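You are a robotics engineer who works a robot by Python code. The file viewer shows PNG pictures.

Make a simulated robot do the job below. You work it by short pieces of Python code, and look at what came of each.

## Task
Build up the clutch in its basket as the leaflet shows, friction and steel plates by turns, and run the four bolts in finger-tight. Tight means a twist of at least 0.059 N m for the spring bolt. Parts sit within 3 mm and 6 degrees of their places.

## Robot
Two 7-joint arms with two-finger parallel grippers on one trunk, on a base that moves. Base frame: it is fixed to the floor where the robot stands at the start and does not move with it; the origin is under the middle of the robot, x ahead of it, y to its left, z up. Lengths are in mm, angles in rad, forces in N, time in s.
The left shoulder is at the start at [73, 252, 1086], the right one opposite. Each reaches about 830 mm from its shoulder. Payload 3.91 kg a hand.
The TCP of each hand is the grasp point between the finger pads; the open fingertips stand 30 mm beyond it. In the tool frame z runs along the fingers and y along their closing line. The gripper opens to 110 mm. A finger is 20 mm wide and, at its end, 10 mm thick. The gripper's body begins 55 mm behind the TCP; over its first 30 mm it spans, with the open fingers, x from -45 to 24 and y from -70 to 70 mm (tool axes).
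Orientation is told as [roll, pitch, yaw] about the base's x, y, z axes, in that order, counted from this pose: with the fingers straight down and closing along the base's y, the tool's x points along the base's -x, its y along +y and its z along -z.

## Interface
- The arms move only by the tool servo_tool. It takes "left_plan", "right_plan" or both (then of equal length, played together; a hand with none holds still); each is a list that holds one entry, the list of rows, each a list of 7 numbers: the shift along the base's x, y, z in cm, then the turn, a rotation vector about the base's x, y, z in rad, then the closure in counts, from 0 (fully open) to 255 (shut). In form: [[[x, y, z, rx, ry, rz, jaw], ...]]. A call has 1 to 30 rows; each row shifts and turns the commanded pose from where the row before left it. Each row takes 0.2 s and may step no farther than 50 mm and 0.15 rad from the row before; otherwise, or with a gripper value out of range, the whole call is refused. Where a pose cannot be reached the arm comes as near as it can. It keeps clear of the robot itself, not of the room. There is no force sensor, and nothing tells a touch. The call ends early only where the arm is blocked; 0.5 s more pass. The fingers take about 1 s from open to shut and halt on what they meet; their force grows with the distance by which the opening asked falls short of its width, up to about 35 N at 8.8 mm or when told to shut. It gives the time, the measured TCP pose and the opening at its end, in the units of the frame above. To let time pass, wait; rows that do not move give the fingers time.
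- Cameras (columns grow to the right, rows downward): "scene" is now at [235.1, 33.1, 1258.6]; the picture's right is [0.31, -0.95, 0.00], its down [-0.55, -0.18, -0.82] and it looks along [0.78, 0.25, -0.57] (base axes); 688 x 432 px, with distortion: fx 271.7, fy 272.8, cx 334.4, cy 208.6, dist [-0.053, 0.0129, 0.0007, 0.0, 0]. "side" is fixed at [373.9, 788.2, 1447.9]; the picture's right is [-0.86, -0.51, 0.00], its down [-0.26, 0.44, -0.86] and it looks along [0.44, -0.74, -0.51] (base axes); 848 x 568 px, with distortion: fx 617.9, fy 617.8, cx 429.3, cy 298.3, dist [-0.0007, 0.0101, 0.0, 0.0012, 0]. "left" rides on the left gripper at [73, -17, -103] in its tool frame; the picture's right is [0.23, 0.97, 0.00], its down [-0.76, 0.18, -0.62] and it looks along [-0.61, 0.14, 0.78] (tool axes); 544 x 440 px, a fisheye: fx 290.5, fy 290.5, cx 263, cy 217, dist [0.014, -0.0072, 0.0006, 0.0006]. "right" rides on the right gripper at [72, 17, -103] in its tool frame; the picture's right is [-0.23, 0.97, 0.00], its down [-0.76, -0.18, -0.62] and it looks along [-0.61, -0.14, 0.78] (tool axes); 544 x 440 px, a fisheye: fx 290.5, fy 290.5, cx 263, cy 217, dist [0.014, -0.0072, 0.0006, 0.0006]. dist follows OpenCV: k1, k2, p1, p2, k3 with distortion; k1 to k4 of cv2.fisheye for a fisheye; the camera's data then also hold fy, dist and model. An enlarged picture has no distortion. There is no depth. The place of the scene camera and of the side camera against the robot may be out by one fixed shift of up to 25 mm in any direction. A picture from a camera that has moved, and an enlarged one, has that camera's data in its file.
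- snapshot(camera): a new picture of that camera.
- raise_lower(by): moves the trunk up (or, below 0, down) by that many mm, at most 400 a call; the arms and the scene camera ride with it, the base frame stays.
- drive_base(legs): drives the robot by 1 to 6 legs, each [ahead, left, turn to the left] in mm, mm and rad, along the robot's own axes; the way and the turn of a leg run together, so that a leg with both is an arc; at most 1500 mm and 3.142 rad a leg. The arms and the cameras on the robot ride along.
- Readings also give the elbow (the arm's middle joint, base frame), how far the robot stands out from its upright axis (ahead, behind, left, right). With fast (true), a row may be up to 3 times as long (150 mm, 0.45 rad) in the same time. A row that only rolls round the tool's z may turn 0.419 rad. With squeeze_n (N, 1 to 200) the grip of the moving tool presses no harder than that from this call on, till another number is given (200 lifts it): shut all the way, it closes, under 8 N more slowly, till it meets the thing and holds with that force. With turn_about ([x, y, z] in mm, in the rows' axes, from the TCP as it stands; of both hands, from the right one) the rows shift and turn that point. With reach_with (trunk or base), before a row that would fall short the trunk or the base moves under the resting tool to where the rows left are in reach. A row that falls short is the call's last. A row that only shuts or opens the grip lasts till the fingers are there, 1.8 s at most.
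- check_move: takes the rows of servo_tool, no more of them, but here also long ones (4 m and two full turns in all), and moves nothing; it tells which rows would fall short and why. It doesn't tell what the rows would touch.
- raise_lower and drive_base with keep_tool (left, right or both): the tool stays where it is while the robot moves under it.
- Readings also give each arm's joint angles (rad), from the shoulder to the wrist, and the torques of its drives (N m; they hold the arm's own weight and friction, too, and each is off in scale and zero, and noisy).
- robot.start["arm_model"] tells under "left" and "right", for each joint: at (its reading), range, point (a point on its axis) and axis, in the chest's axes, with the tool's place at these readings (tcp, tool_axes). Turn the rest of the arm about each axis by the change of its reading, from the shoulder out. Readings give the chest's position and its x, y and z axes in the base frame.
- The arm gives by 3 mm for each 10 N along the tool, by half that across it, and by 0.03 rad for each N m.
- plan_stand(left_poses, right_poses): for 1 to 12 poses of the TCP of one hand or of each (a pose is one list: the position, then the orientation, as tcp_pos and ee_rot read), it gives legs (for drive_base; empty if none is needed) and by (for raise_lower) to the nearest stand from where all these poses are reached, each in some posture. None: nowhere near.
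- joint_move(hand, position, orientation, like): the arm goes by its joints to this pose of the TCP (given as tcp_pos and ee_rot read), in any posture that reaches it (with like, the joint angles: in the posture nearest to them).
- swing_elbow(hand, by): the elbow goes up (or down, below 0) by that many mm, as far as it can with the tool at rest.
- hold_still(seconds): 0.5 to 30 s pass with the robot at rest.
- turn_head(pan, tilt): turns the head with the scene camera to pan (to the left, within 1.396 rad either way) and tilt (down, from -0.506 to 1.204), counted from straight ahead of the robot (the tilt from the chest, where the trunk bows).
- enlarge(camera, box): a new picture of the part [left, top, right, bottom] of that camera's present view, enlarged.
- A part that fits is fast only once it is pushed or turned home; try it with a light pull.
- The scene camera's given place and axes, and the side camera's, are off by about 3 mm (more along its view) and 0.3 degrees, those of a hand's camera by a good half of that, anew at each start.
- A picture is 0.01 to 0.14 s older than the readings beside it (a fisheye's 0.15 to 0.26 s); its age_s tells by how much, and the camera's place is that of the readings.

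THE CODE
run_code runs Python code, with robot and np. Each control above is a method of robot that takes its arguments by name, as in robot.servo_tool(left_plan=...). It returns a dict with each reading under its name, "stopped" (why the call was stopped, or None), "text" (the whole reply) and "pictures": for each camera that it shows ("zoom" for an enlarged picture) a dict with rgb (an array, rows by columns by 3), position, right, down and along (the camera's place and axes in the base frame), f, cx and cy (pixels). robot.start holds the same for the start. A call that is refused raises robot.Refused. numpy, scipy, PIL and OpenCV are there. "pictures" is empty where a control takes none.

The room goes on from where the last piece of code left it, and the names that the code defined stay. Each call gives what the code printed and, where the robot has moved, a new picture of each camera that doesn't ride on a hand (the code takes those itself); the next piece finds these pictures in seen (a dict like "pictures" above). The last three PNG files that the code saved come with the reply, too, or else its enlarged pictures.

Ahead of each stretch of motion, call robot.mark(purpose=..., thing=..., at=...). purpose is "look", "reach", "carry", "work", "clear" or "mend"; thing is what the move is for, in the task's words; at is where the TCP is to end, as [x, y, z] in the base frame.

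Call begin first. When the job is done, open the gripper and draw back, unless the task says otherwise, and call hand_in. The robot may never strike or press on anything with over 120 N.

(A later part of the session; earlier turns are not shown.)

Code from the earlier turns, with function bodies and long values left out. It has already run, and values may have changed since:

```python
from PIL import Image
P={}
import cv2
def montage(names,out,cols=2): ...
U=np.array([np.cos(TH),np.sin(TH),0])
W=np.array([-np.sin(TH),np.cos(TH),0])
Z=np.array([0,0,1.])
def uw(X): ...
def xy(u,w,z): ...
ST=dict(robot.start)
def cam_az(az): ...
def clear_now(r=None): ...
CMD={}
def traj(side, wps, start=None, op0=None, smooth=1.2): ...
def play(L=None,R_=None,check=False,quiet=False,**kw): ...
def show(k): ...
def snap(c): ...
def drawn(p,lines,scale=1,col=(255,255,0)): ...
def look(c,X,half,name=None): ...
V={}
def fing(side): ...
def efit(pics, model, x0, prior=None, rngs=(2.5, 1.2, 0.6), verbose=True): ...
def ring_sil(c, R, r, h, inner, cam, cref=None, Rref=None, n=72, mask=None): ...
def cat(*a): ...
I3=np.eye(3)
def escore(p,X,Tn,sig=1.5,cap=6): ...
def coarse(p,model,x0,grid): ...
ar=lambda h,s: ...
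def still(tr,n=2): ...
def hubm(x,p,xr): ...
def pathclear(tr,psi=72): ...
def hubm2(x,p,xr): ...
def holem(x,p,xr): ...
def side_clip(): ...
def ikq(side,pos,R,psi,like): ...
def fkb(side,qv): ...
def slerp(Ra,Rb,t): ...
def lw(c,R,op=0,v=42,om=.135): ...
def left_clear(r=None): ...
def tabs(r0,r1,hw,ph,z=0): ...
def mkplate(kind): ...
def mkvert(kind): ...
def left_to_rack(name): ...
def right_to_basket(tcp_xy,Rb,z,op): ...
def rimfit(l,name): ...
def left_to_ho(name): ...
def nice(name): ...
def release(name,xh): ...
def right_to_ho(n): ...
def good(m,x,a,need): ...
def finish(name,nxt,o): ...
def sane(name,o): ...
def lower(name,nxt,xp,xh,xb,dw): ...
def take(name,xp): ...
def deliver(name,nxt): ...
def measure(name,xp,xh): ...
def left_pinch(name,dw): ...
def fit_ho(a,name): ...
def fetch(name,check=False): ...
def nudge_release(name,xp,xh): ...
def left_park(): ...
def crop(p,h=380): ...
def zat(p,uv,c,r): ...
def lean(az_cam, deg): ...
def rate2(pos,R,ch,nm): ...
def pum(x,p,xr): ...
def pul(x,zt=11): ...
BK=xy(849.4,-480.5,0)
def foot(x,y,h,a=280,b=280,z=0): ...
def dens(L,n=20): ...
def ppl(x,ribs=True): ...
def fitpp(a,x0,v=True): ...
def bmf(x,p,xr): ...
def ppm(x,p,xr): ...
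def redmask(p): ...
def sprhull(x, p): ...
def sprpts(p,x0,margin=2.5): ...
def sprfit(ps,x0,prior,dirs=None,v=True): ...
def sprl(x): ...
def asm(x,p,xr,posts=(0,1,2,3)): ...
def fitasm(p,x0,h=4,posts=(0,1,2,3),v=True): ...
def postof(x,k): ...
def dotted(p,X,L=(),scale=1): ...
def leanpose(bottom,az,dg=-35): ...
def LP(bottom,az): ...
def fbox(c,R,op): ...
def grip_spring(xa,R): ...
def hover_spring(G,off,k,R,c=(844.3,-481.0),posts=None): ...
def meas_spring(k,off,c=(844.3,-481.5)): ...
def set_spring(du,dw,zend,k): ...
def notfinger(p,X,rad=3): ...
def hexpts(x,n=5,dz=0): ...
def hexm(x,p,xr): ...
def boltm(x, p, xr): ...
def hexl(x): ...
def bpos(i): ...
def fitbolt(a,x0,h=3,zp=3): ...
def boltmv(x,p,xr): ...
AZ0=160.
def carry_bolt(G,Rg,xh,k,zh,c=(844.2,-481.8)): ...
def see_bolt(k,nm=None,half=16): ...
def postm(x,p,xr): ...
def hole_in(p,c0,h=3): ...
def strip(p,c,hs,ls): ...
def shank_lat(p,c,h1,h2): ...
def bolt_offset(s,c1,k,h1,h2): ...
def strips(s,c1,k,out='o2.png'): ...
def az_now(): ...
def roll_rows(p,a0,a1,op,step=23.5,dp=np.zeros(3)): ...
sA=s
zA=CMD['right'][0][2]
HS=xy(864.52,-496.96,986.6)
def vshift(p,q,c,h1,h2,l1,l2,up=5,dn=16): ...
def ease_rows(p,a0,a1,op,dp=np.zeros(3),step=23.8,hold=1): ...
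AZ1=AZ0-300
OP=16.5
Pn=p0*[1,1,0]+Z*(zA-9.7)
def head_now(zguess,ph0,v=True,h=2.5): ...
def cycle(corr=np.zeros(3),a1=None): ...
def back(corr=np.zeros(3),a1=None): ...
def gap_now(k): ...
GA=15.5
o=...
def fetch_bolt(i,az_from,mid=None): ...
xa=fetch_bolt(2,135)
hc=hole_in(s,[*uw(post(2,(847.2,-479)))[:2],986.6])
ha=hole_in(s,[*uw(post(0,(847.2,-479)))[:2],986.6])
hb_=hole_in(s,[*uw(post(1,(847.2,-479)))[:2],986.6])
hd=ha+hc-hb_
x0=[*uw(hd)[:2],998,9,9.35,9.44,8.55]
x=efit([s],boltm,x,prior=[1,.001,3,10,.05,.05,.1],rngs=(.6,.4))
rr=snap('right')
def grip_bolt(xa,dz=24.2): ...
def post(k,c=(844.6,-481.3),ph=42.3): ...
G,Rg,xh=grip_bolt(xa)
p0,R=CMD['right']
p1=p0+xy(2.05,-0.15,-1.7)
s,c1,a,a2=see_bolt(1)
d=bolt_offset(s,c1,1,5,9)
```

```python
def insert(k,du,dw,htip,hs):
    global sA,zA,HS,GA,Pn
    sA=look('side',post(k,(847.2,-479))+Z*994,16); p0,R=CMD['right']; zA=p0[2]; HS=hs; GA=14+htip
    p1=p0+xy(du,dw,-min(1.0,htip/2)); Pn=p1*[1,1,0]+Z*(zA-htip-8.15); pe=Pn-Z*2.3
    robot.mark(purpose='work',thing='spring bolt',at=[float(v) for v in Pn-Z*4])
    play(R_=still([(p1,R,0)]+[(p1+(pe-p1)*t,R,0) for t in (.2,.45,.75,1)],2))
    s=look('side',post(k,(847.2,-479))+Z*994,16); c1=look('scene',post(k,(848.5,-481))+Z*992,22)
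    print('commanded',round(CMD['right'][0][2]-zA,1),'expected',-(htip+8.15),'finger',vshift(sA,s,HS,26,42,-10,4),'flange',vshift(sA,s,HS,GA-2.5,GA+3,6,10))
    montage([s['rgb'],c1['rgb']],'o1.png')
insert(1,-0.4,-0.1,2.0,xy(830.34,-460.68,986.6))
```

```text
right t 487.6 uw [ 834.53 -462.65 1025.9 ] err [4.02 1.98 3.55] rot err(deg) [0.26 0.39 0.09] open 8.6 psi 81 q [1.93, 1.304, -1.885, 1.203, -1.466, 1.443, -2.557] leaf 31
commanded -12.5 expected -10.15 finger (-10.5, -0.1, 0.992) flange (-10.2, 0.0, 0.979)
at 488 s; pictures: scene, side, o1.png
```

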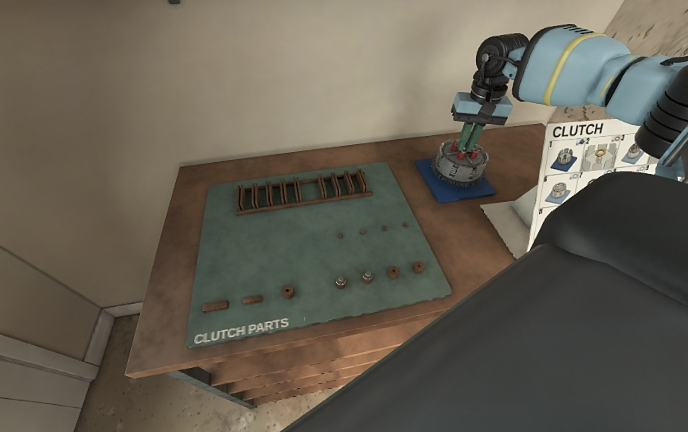

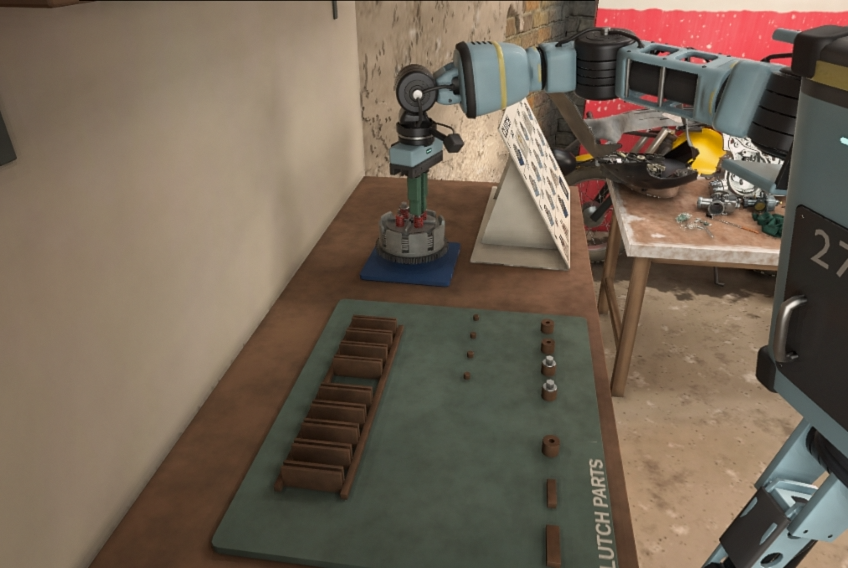

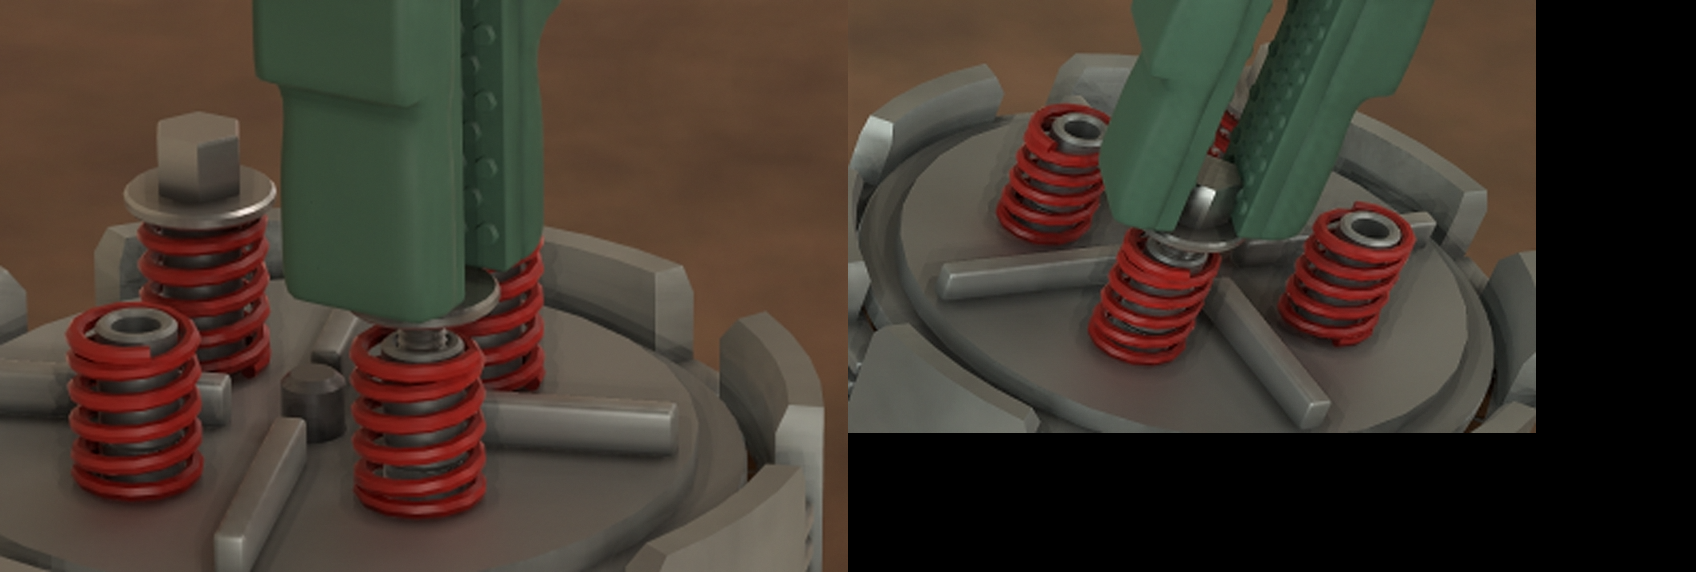

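```python
DZG=24.4
def back(corr=np.zeros(3),lift=1.0):
    p,R=CMD['right']; rows=ease_rows(p,AZ1,AZ0,OP,dp=corr); n=len(rows)
    rows=[(q+Z*lift*min(1,(i+1)/2,max(0,(n-3-i)/2)),R_,o_) for i,(q,R_,o_) in enumerate(rows)]
    return play(R_=[(p,R,OP)]+rows,quiet=True)
def run_in(k,first_corr,n=4):
    global o,xh
    ims=[]; nxt=np.zeros(3)
    for i in range(n):
        if i==0:
            p,R=CMD['right']; r=play(R_=ease_rows(p,AZ0,AZ1,0,dp=first_corr,hold=0)+[(p+first_corr+Z*.9,cam_az(AZ1),0)],quiet=True); nxt=Z*0.8
        else:
            r=cycle(pre)
        op=ST['right_opening']; lf=clear_now()
        if r['stopped'] or op>9.3 or lf<15: print('stop',op,lf); break
        r=back(nxt)
        p0=CMD['right'][0]; xh,a=head_now(p0[2]-DZG,AZ0-90,v=False); o=xy(*xh[:3])-p0
        s=look('side',post(k,(847.2,-479))+Z*994,16); v=vshift(sA,s,HS,GA-2.5,GA+3,6,10)
        e=o+Z*DZG; big=np.linalg.norm(e)>1.4; pre=0.8*e if big else np.zeros(3); nxt=np.zeros(3) if big else 0.5*e
        print(i,'t',ST['clock'],'open',op,'leaf %.0f %.0f'%(lf,clear_now()),'gap %.2f'%(GA+v[0]),v,'offset',uw(o),'phase %.1f'%(xh[3]-AZ0+90))
        ims+=[s['rgb'][100:450,250:600],drawn(a,hexl(xh))[100:450,100:450]]
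    montage(ims,'o1.png',4); return pre
pre=run_in(1,xy(-0.4,0,0))
```

```text
0 t 494.8 open 8.6 leaf 33 30 gap 4.55 (-11.45, 0.3, 0.853) offset [ -1.97   0.71 -24.14] phase 2.7
1 t 502.1 open 8.8 leaf 33 31 gap 3.70 (-12.3, 0.4, 0.863) offset [  0.17  -0.62 -24.  ] phase 2.3
2 t 509.5 open 8.7 leaf 33 29 gap 2.70 (-13.3, 0.7, 0.932) offset [ -0.3    0.95 -23.75] phase 2.6
3 t 517.0 open 8.8 leaf 31 28 gap 1.90 (-14.1, 0.6, 0.973) offset [ -0.49   1.21 -24.2 ] phase 0.3
at 517 s; pictures: scene, side, o1.png
```

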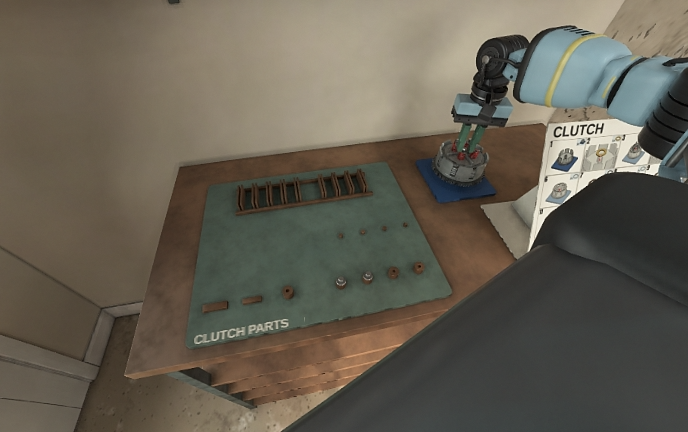

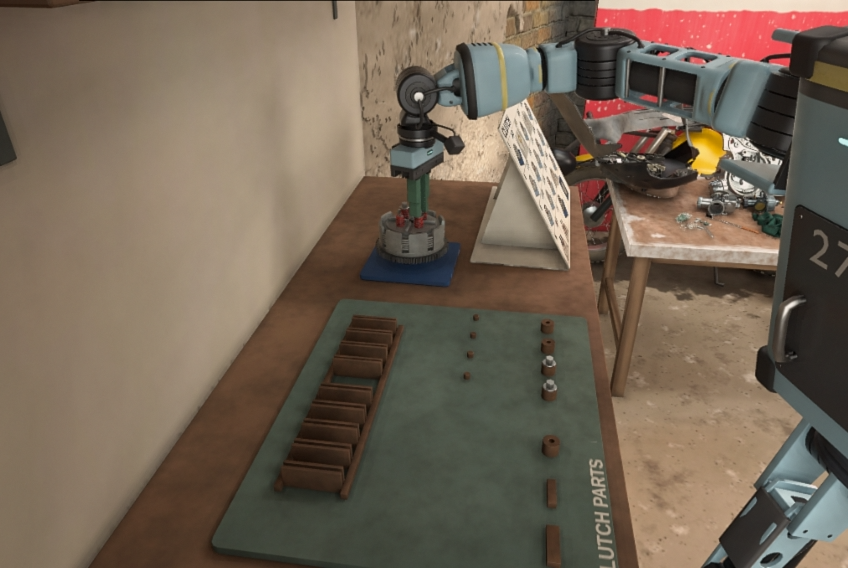

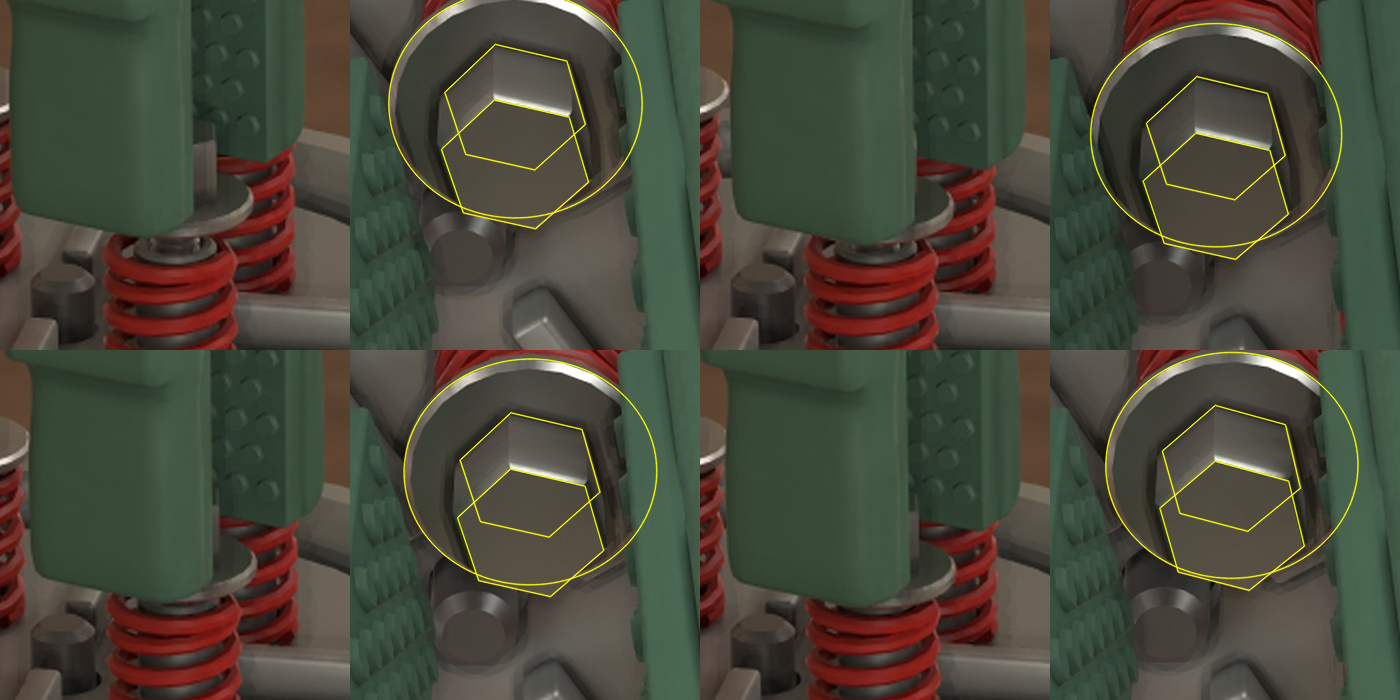

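```python
def finish(k,corr,turn=265):
    r=cycle(corr,a1=AZ0-turn); show('right'); p=CMD['right'][0]; print('tq',ST['right_joint torques'])
    a=look('right',p-Z*26,17); s=look('side',post(k,(847.2,-479))+Z*990,16); c1=look('scene',post(k,(848.5,-481))+Z*990,20)
    hp=AZ0-turn-90; best=[]
    for dph in np.arange(-5,55,5.):
        x=coarse(a,boltmv,[*uw(p)[:2],p[2]-DZG,hp+dph,9.35,9.44,8.55],{0:ar(1.5,.3),1:ar(1.5,.3)}); best.append((escore(a,*boltmv(x,a,x)),dph,x))
    x=efit([a],boltmv,max(best,key=lambda b:b[0])[2],prior=[3,3,1,10,.03,.03,.05],rngs=(.7,.5,.4)); print(x,'head lags the hand by %.1f deg'%(x[3]-hp))
    montage([drawn(a,hexl(x)),s['rgb'],c1['rgb']],'o1.png')
finish(1,0.8*(o+Z*DZG))
```

```text
right t 520.6 uw [ 833.15 -461.54 1022.5 ] err [5.07 1.38 0.8 ] rot err(deg) [-0.48  0.19  0.43] open 10.3 psi 79 q [1.991, 1.306, -1.976, 1.23, -1.459, 1.415, 2.082] leaf 29
tq [11.16, -3.66, 6.72, -1.98, 0.07, 0.06, 0.16]
   fit right pts 12 found 12 inl 12 med 0.01
[ 827.9  -463.66  997.04 -174.79    9.35    9.44    8.55] head lags the hand by 20.2 deg
at 521 s; pictures: scene, side, o1.png
```

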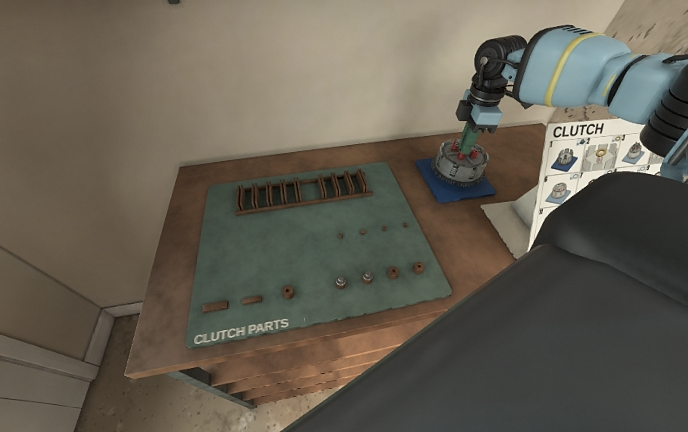

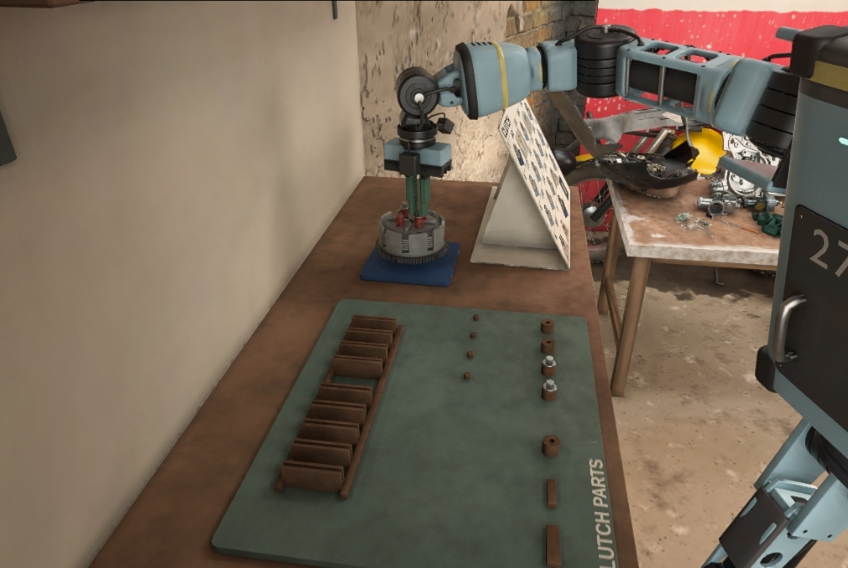

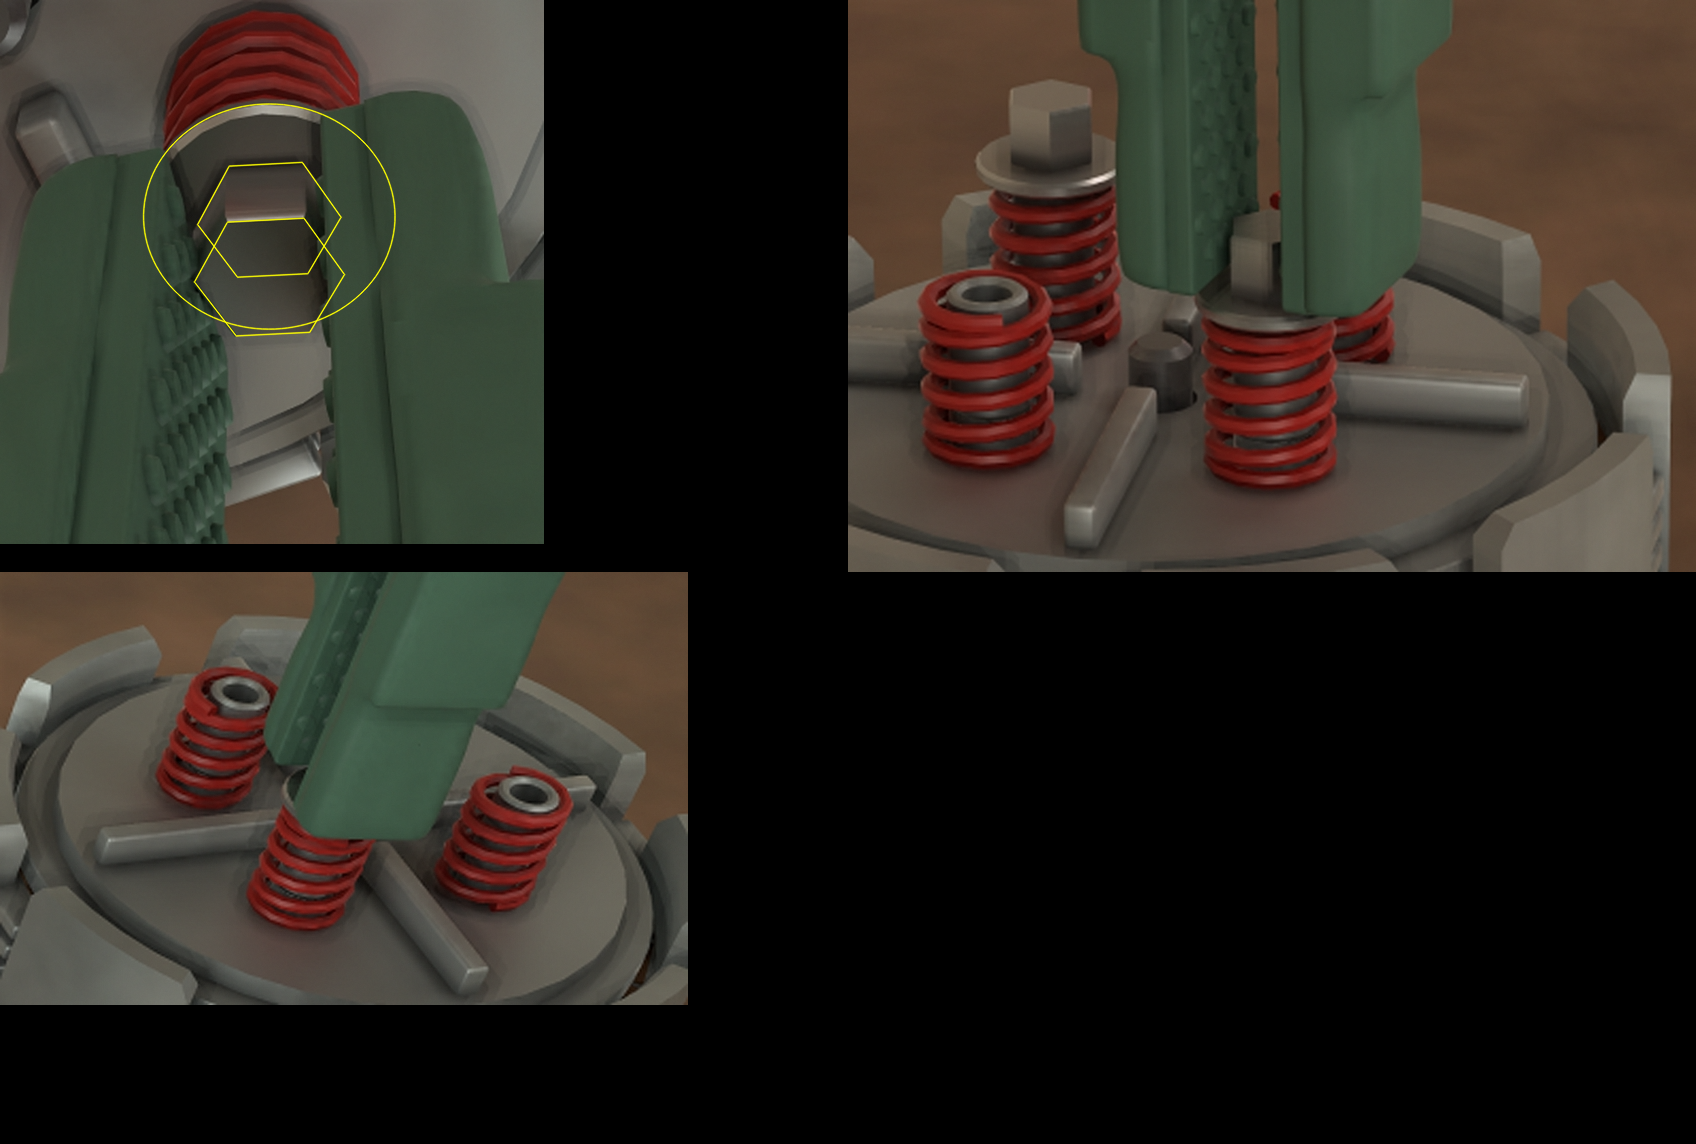

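```python
def fetch_bolt(i,az_from,azp):
    p0,R=CMD['right']; Bp=bpos(i)-W*1.4+U*0.8; Rk=cam_az(azp-0.2); f=lambda t: cam_az(az_from+(azp-az_from)*t)
    tr=traj('right',[(p0+Z*14,R,20,14),(p0+Z*25+W*14-U*6,f(.07),20,24),(xy(775,-320,1040),f(.5),24,44),(Bp+Z*990+U*25-W*14,f(.93),24,44),(Bp+Z*965,Rk,24,26),(Bp+Z*942,Rk,24,14)],op0=20)
    print(len(tr),pathclear(tr,80))
    if not play(R_=[(p0,R,20)]+tr,check=True): return
    robot.mark(purpose='clear',thing='spring bolt',at=[float(v) for v in p0+Z*25])
    play(R_=[(p0,R,20)],quiet=True); print(ST['right_opening'])
    robot.mark(purpose='reach',thing='spring bolt',at=[float(v) for v in Bp+Z*937])
    play(R_=still(tr,2))
    a=look('right',Bp+Z*910,20); sb=look('side',BK+Z*982-U*2,20,'sdone'); cb=look('scene',BK+U*0+Z*982,40,'cdone')
    xa=fitbolt(a,[*uw(Bp)[:2],913.4,azp-90,9.35,9.44,8.55],h=4); print(xa)
    montage([drawn(a,hexl(xa)+fing('right')),sb['rgb'],cb['rgb']],'o1.png'); return xa
xa=fetch_bolt(1,-105,30)
```

```text
22 [(33, 58), (48, 57), (51, 62), (58, 75), (67, 93), (78, 114), (93, 144), (105, 182), (103, 222), (92, 258), (78, 266)]
check 23 rows: every row is in reach
20.1
right t 526.0 uw [ 591.81 -152.04  940.7 ] err [ 2.84  0.44 -1.3 ] rot err(deg) [ 0.21 -0.14 -0.  ] open 23.8 psi 75 q [1.843, 1.025, -2.08, 2.311, -1.857, 1.216, 1.157] leaf 89
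   fit right pts 71 found 71 inl 67 med 0.05
[ 589.94 -151.6   916.53  -60.12    9.36    9.43    8.57]
at 526 s; pictures: scene, side, o1.png
```

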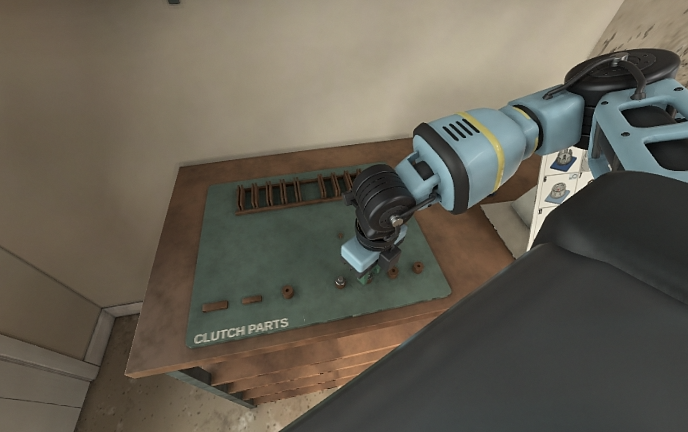

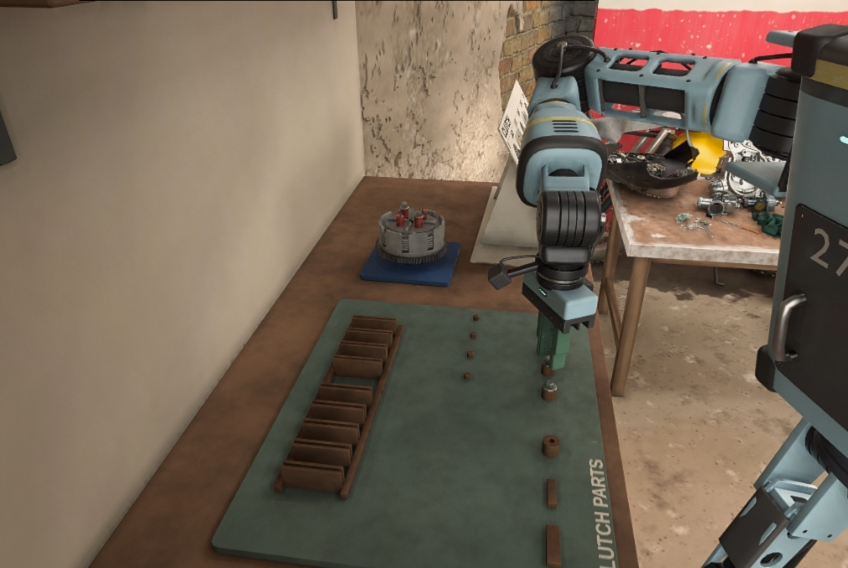

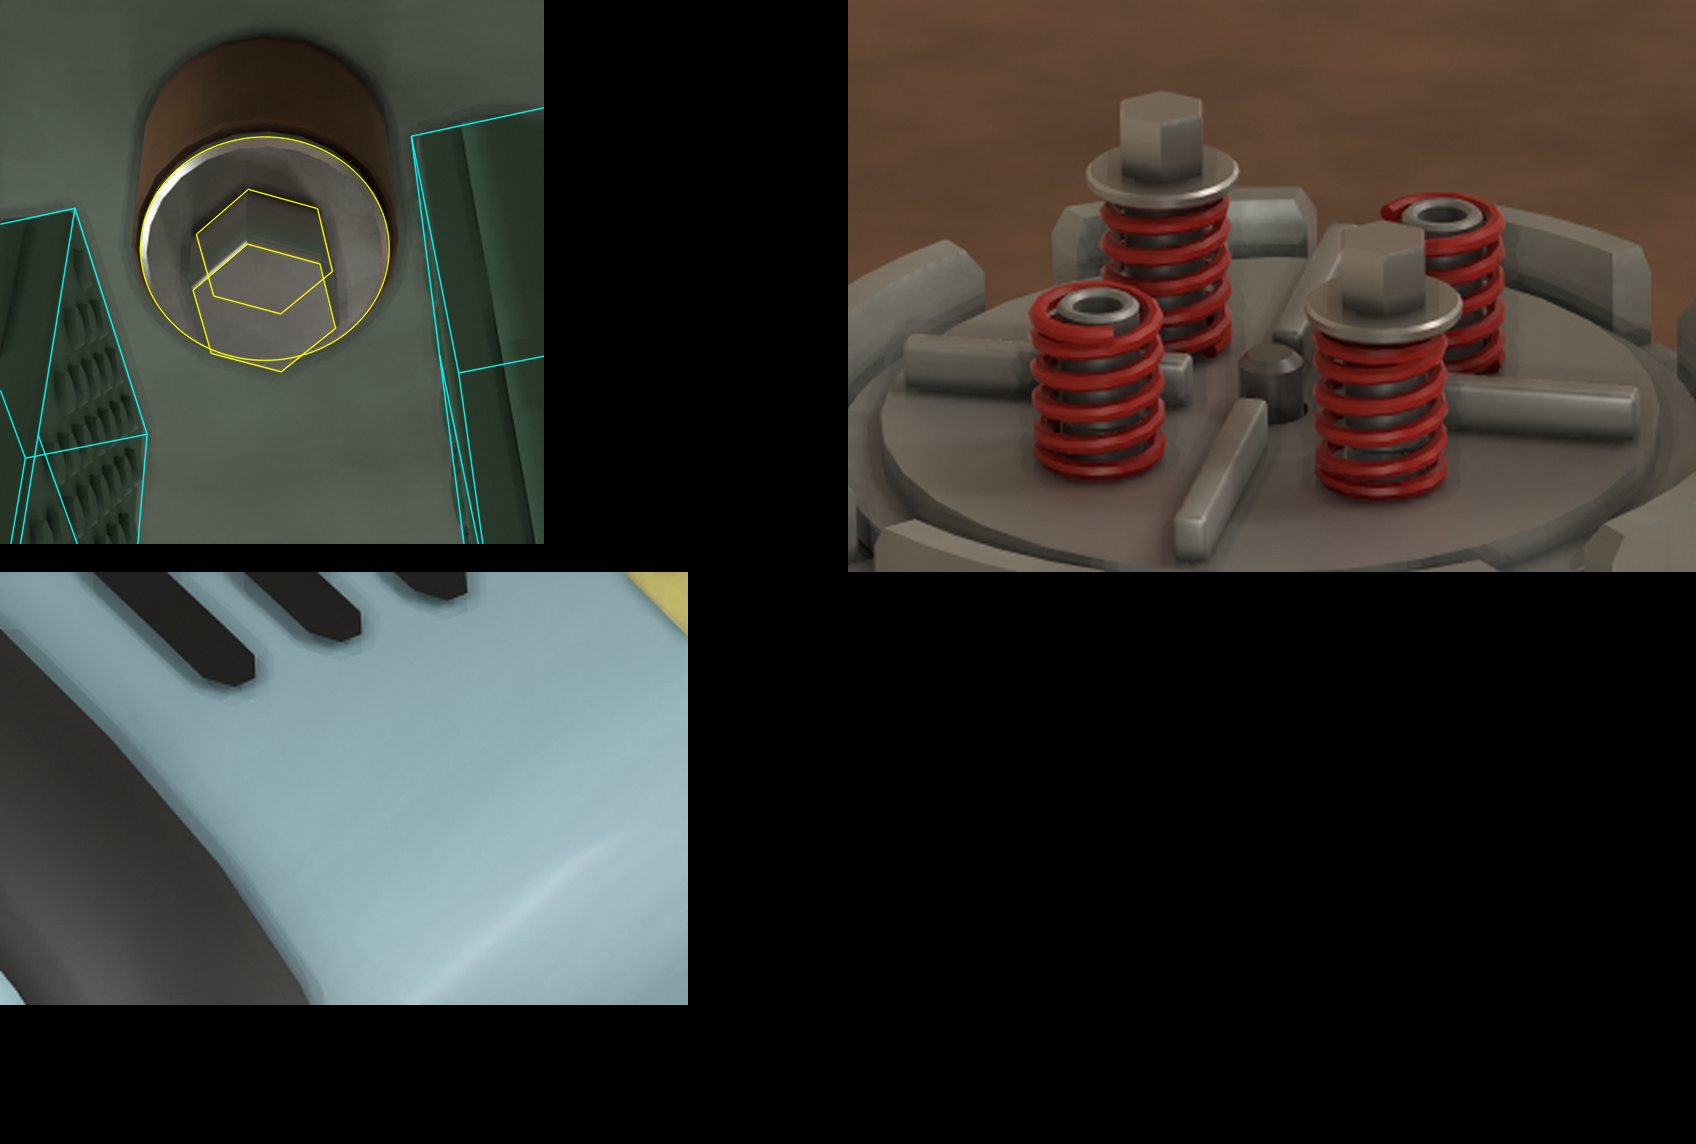

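```python
def carry_bolt(G,Rg,xh,k,zh,c):
    ot=Rg.T@(xy(*xh[:3])-G); R=cam_az(AZ0); T=post(k,c)-(R@ot)*[1,1,0]; a0=az_now(); f=lambda t: cam_az(a0+(AZ0-a0)*t)
    tr=traj('right',[(G+Z*22,Rg,0,12),(G+Z*60+U*15-W*10,f(.12),0,34),(xy(775,-330,1056),f(.66),0,44),(T+Z*1058,f(.98),0,36),(T+Z*zh,R,0,12)])
    print(len(tr),pathclear(tr,80)[-5:])
    if not play(R_=tr,check=True): return
    robot.mark(purpose='carry',thing='spring bolt',at=[float(v) for v in T+Z*1025])
    play(R_=still(tr,2)); return ot
def shank_lat2(p,c,h1,h2):
    # the shank's two outline edges, 5.85 mm apart
    ls=np.arange(-7,7.01,.05); im,n=strip(p,c,np.arange(h1,h2,.1),ls); g=np.linalg.norm(im[:,6:]-im[:,:-6],axis=-1); g=np.minimum(g,40).mean(0); lc=ls[3:-3]
    sc=np.minimum(g[:-116],g[116:])+.25*(g[:-116]+g[116:]); i=sc.argmax(); return lc[i]+2.9,5.8,n
shank_lat1=shank_lat
G,Rg,xh=grip_bolt(xa)
if 8.3<ST['right_opening']<9.3:
    ot=carry_bolt(G,Rg,xh,2,1038.5,c=(846.2,-482.4))
    s,c1,a,a2=see_bolt(2)
    d=bolt_offset(s,c1,2,7,11); print('tip offset',uw(d))
```

```text
right t 527.4 uw [ 594.08 -151.78  939.5 ] err [ 4.14 -0.19 -1.23] rot err(deg) [ 0.21 -0.14 -0.09] open 8.6 psi 75 q [1.84, 1.021, -2.08, 2.306, -1.857, 1.215, 1.155] leaf 88
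   fit right pts 22 found 22 inl 20 med 0.01
in hand [ 589.83 -151.75  916.55  -59.87    9.36    9.43    8.57] offset in tool [-0.17  0.08 24.18]
22 [(88, 138), (75, 89), (61, 52), (57, 68), (45, 46)]
check 22 rows: every row is in reach
right t 532.3 uw [ 832.94 -498.74 1038.  ] err [ 5.42  0.5  -0.5 ] rot err(deg) [ 0.09  0.58 -0.03] open 8.6 psi 80 q [2.049, 1.321, -2.005, 1.134, -1.436, 1.457, -2.653] leaf 42
  hole [ 828.75 -495.78  986.6 ] lat -1.28 width 5.85 dir [-0.99 -0.16]
Traceback (most recent call last):
  File "code166", line 22, in bolt_offset
    c=hole_in(p,c0); l,wd,n=shank_lat(p,c,*hh); A.append(n[:2]); b.append(l); print('  hole',uw(c),'lat %.2f width %.2f'%(l,wd),'dir',uw(n)[:2])
  File "code166", line 4, in hole_in
    x=coarse(p,postm,c0,{0:ar(h,.3),1:ar(h+1,.3)}); return xy(*efit([p],postm,x,prior=[3,3,.001],rngs=(.6,.4),verbose=False))
                                                               ~~~~^^^^^^^^^^^^^^^^^^^^^^^^^^^^^^^^^^^^^^^^^^^^^^^^^^^^^^^^^
  File "code40", line 32, in efit
    s=least_squares(f,x,loss='cauchy',f_scale=1.0,diff_step=None,x_scale=1.0); x=s.x
  File "code40", line 29, in f
    out=[(((proj(p,model(y,p,xr)[0])-e)*n).sum(1)*mm)[ok]/max(0.12,rg/6) for p,e,n,ok,mm in Es]
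            ~~~~~~~~~~~~~~~~~~~~~~~~^~
ValueError: operands could not be broadcast together with shapes (50,2) (48,2)
at 532 s; pictures: scene, side, o1.png
```

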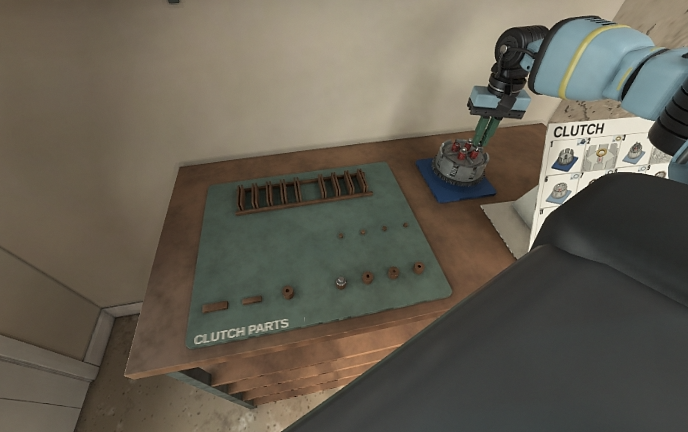

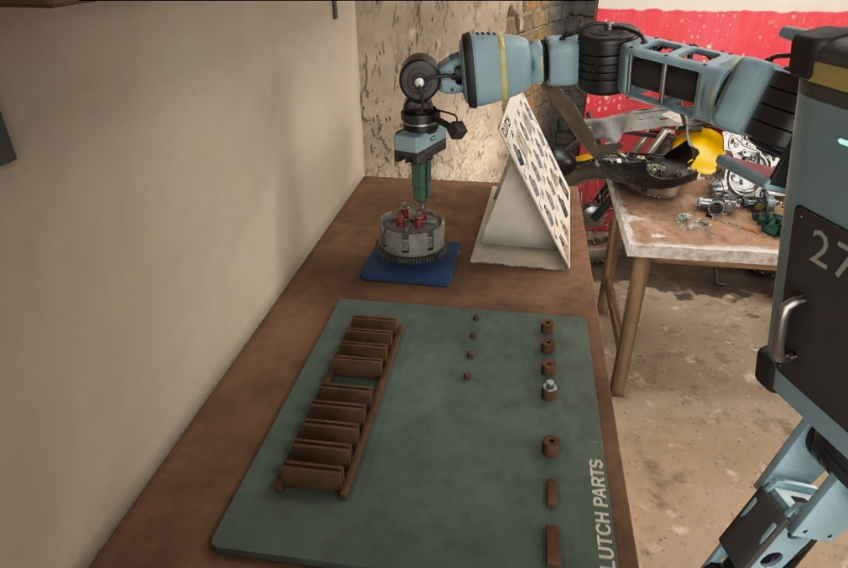

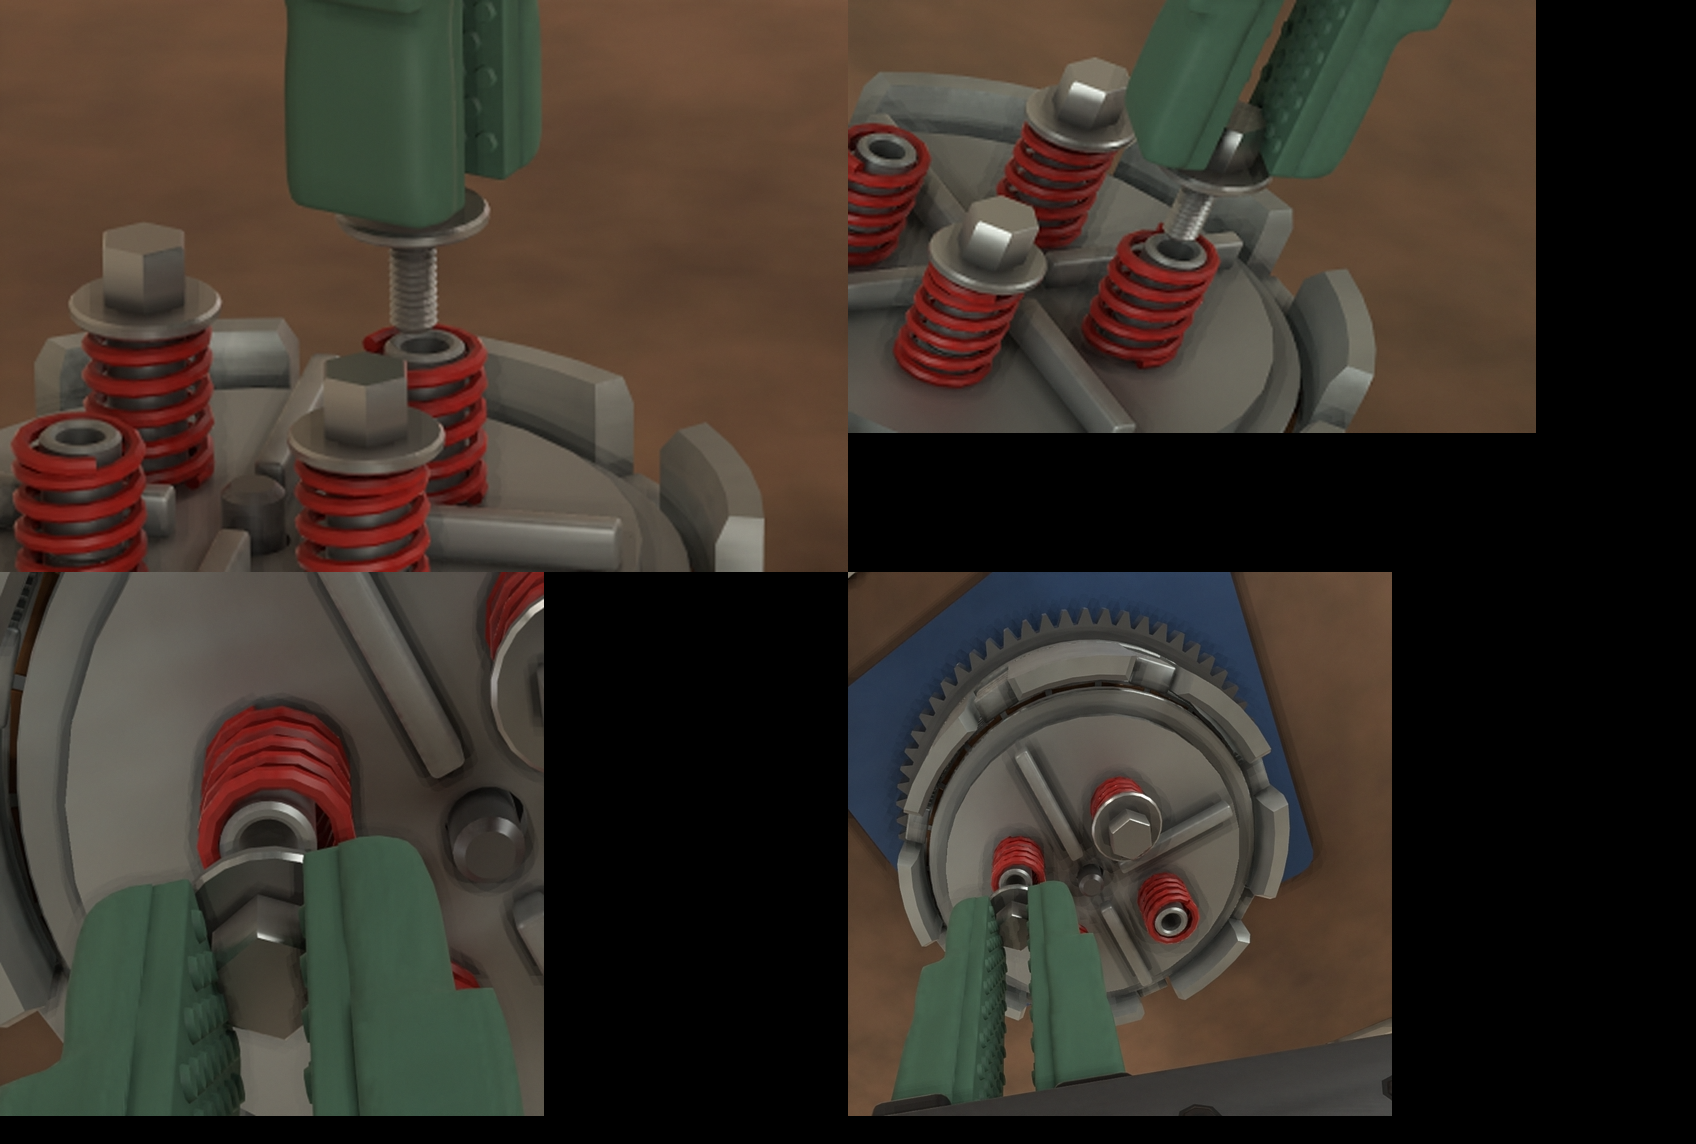

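```python
def postm(x,p,xr):
    c=xy(*x[:3]); cr=xy(*xr[:3]); an=np.arctan2(*(p['position']-cr)[1::-1])
    return cat(ring_sil(c,I3,3.53,0,False,p['position'],n=40),ring_sil(c-Z*0.6,I3,5.0,0,False,p['position'],n=24,mask=lambda t:np.abs(np.cos(t-an))<0.6))
shank_lat=shank_lat1; d=bolt_offset(s,c1,2,6,10); print('tip offset',uw(d))
shank_lat=shank_lat2; d=bolt_offset(s,c1,2,6,10); print('tip offset',uw(d))
```

```text
hole [ 828.75 -495.78  986.6 ] lat -1.28 width 5.85 dir [-0.99 -0.16]
  hole [ 829.97 -497.84  985.5 ] lat 3.97 width 3.95 dir [-0.7  -0.72]
tip offset [ 2.58 -8.04  0.  ]
  hole [ 828.75 -495.78  986.6 ] lat -1.30 width 5.80 dir [-0.99 -0.16]
  hole [ 829.97 -497.84  985.5 ] lat -0.80 width 5.80 dir [-0.7  -0.72]
tip offset [ 1.35 -0.19  0.  ]
at 532 s; pictures: o2.png
```

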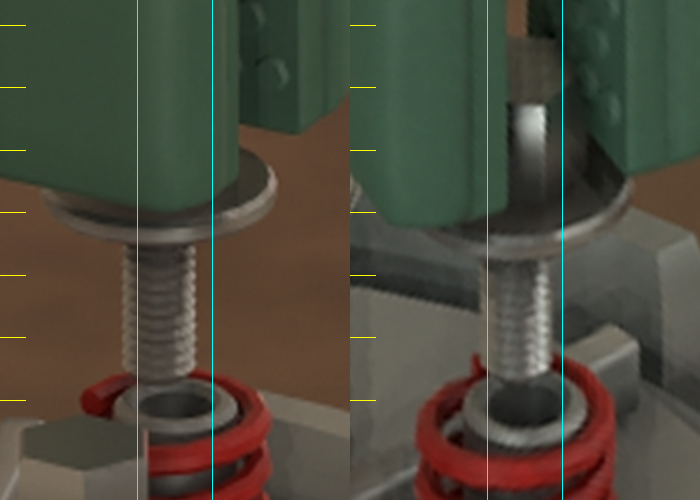

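```python
def mouth(k,du,dw,dz,htip):
    global s,c1
    s_0=look('side',post(k,(847.2,-479))+Z*994,16); hs=hole_in(s_0,[*uw(post(k,(847.2,-479)))[:2],986.6])
    p0,R=CMD['right']; play(R_=still([(p0+xy(du,dw,dz),R,0)],2))
    s=look('side',post(k,(847.2,-479))+Z*994,16); c1=look('scene',post(k,(848.5,-481))+Z*992,22)
    d=uw(bolt_offset(s,c1,k,5,9)); v=vshift(s_0,s,hs,24,40,-10,4,dn=5); print('tip offset',d,'moved',v)
    return d,htip+v[0],hs
d,ht,hs=mouth(2,-1.3,0.2,-0.8,2.35)
if np.linalg.norm(d[:2])<0.7: insert(2,-0.7*d[0],-0.7*d[1],ht,hs)
```

```text
right t 533.0 uw [ 830.3  -498.85 1036.3 ] err [ 4.08  0.19 -1.4 ] rot err(deg) [ 0.09  0.58 -0.03] open 8.6 psi 80 q [2.049, 1.326, -2.004, 1.141, -1.438, 1.456, -2.649] leaf 41
  hole [ 828.76 -495.74  986.6 ] lat -0.20 width 5.80 dir [-0.99 -0.16]
  hole [ 829.76 -497.73  985.5 ] lat -0.20 width 5.80 dir [-0.7  -0.72]
tip offset [0.19 0.1  0.  ] moved (-1.2, 1.1, 0.976)
right t 534.5 uw [ 831.28 -498.06 1026.8 ] err [5.18 1.05 0.7 ] rot err(deg) [ 0.1   0.45 -0.03] open 8.6 psi 79 q [2.025, 1.326, -2.005, 1.141, -1.433, 1.429, -2.649] leaf 34
commanded -11.6 expected -9.3 finger (-9.8, 0.7, 0.988) flange (-9.8, 0.6, 0.983)
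at 535 s; pictures: scene, side, o2.png, o1.png
```

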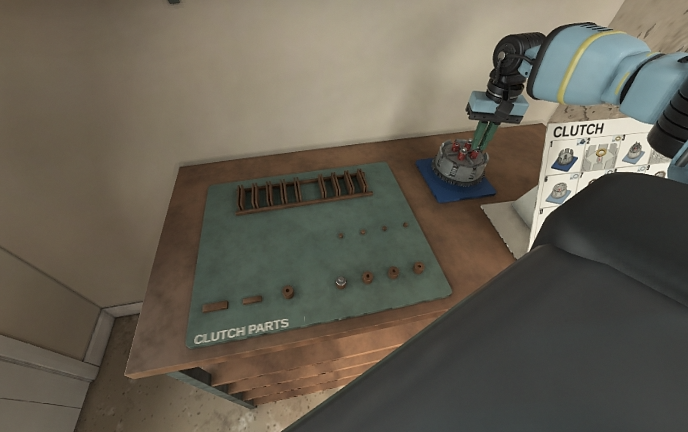

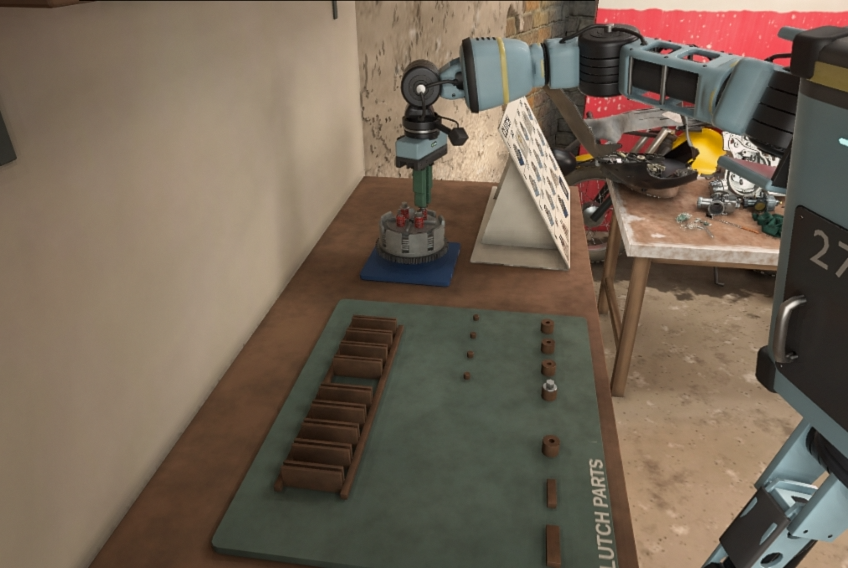

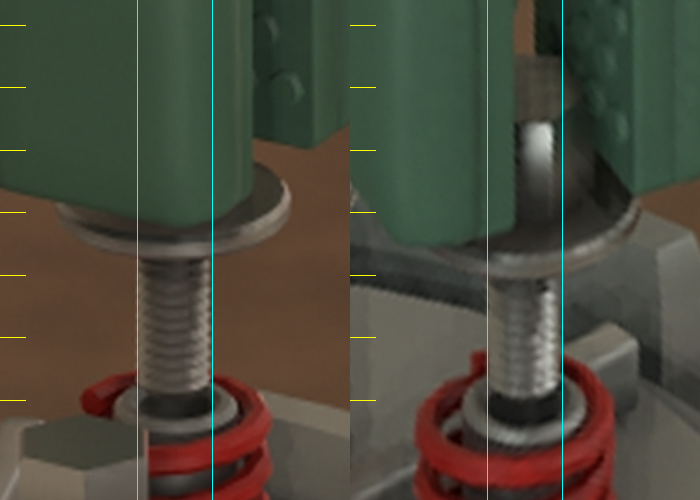

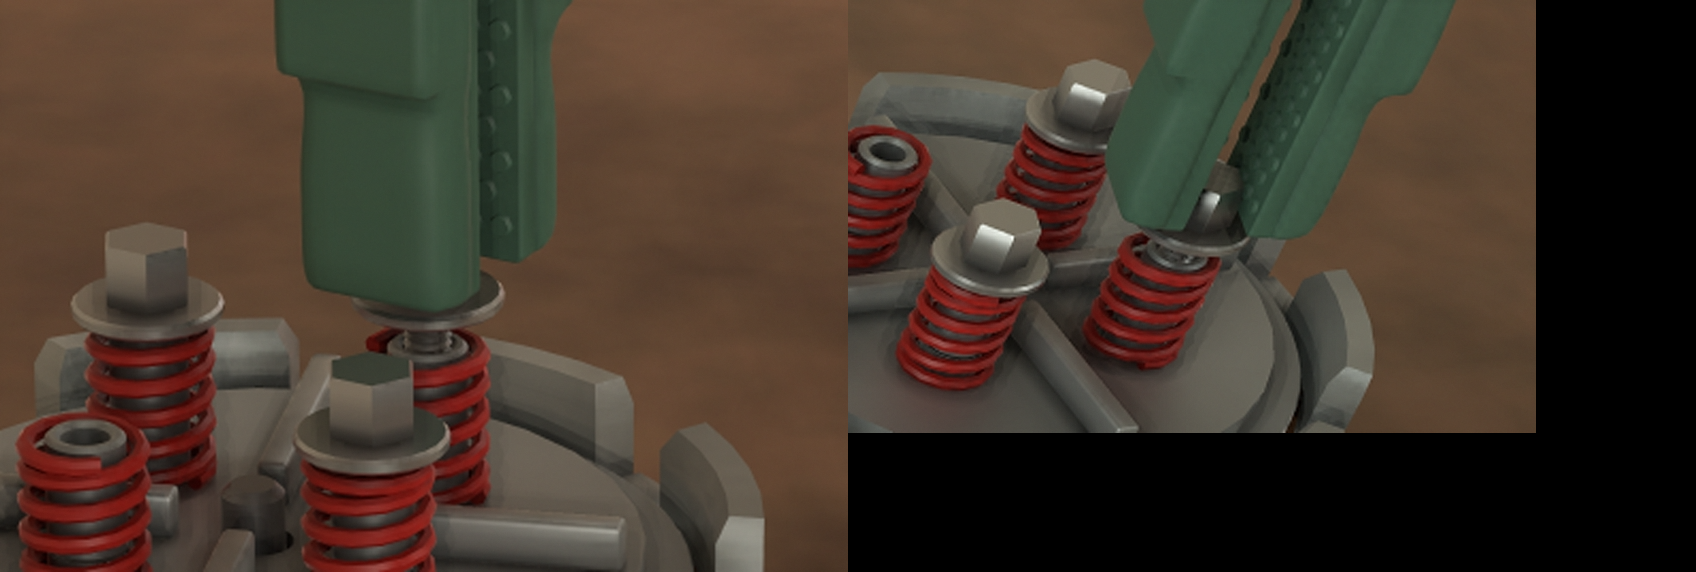

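```python
pre=run_in(2,xy(0.0,0,0))
```

```text
0 t 541.5 open 8.6 leaf 36 34 gap 4.55 (-10.6, 0.4, 0.983) offset [  1.41  -0.28 -28.15] phase -0.3
1 t 548.8 open 8.8 leaf 34 31 gap 3.80 (-11.35, 0.5, 0.986) offset [  0.06   0.74 -24.66] phase 1.9
2 t 556.3 open 8.7 leaf 33 30 gap 3.00 (-12.15, 0.5, 0.969) offset [  0.79   0.62 -23.45] phase 0.5
3 t 563.6 open 8.7 leaf 33 30 gap 1.55 (-13.6, -1.0, 0.913) offset [  0.29  -0.25 -23.29] phase 4.8
at 564 s; pictures: scene, side, o1.png
```

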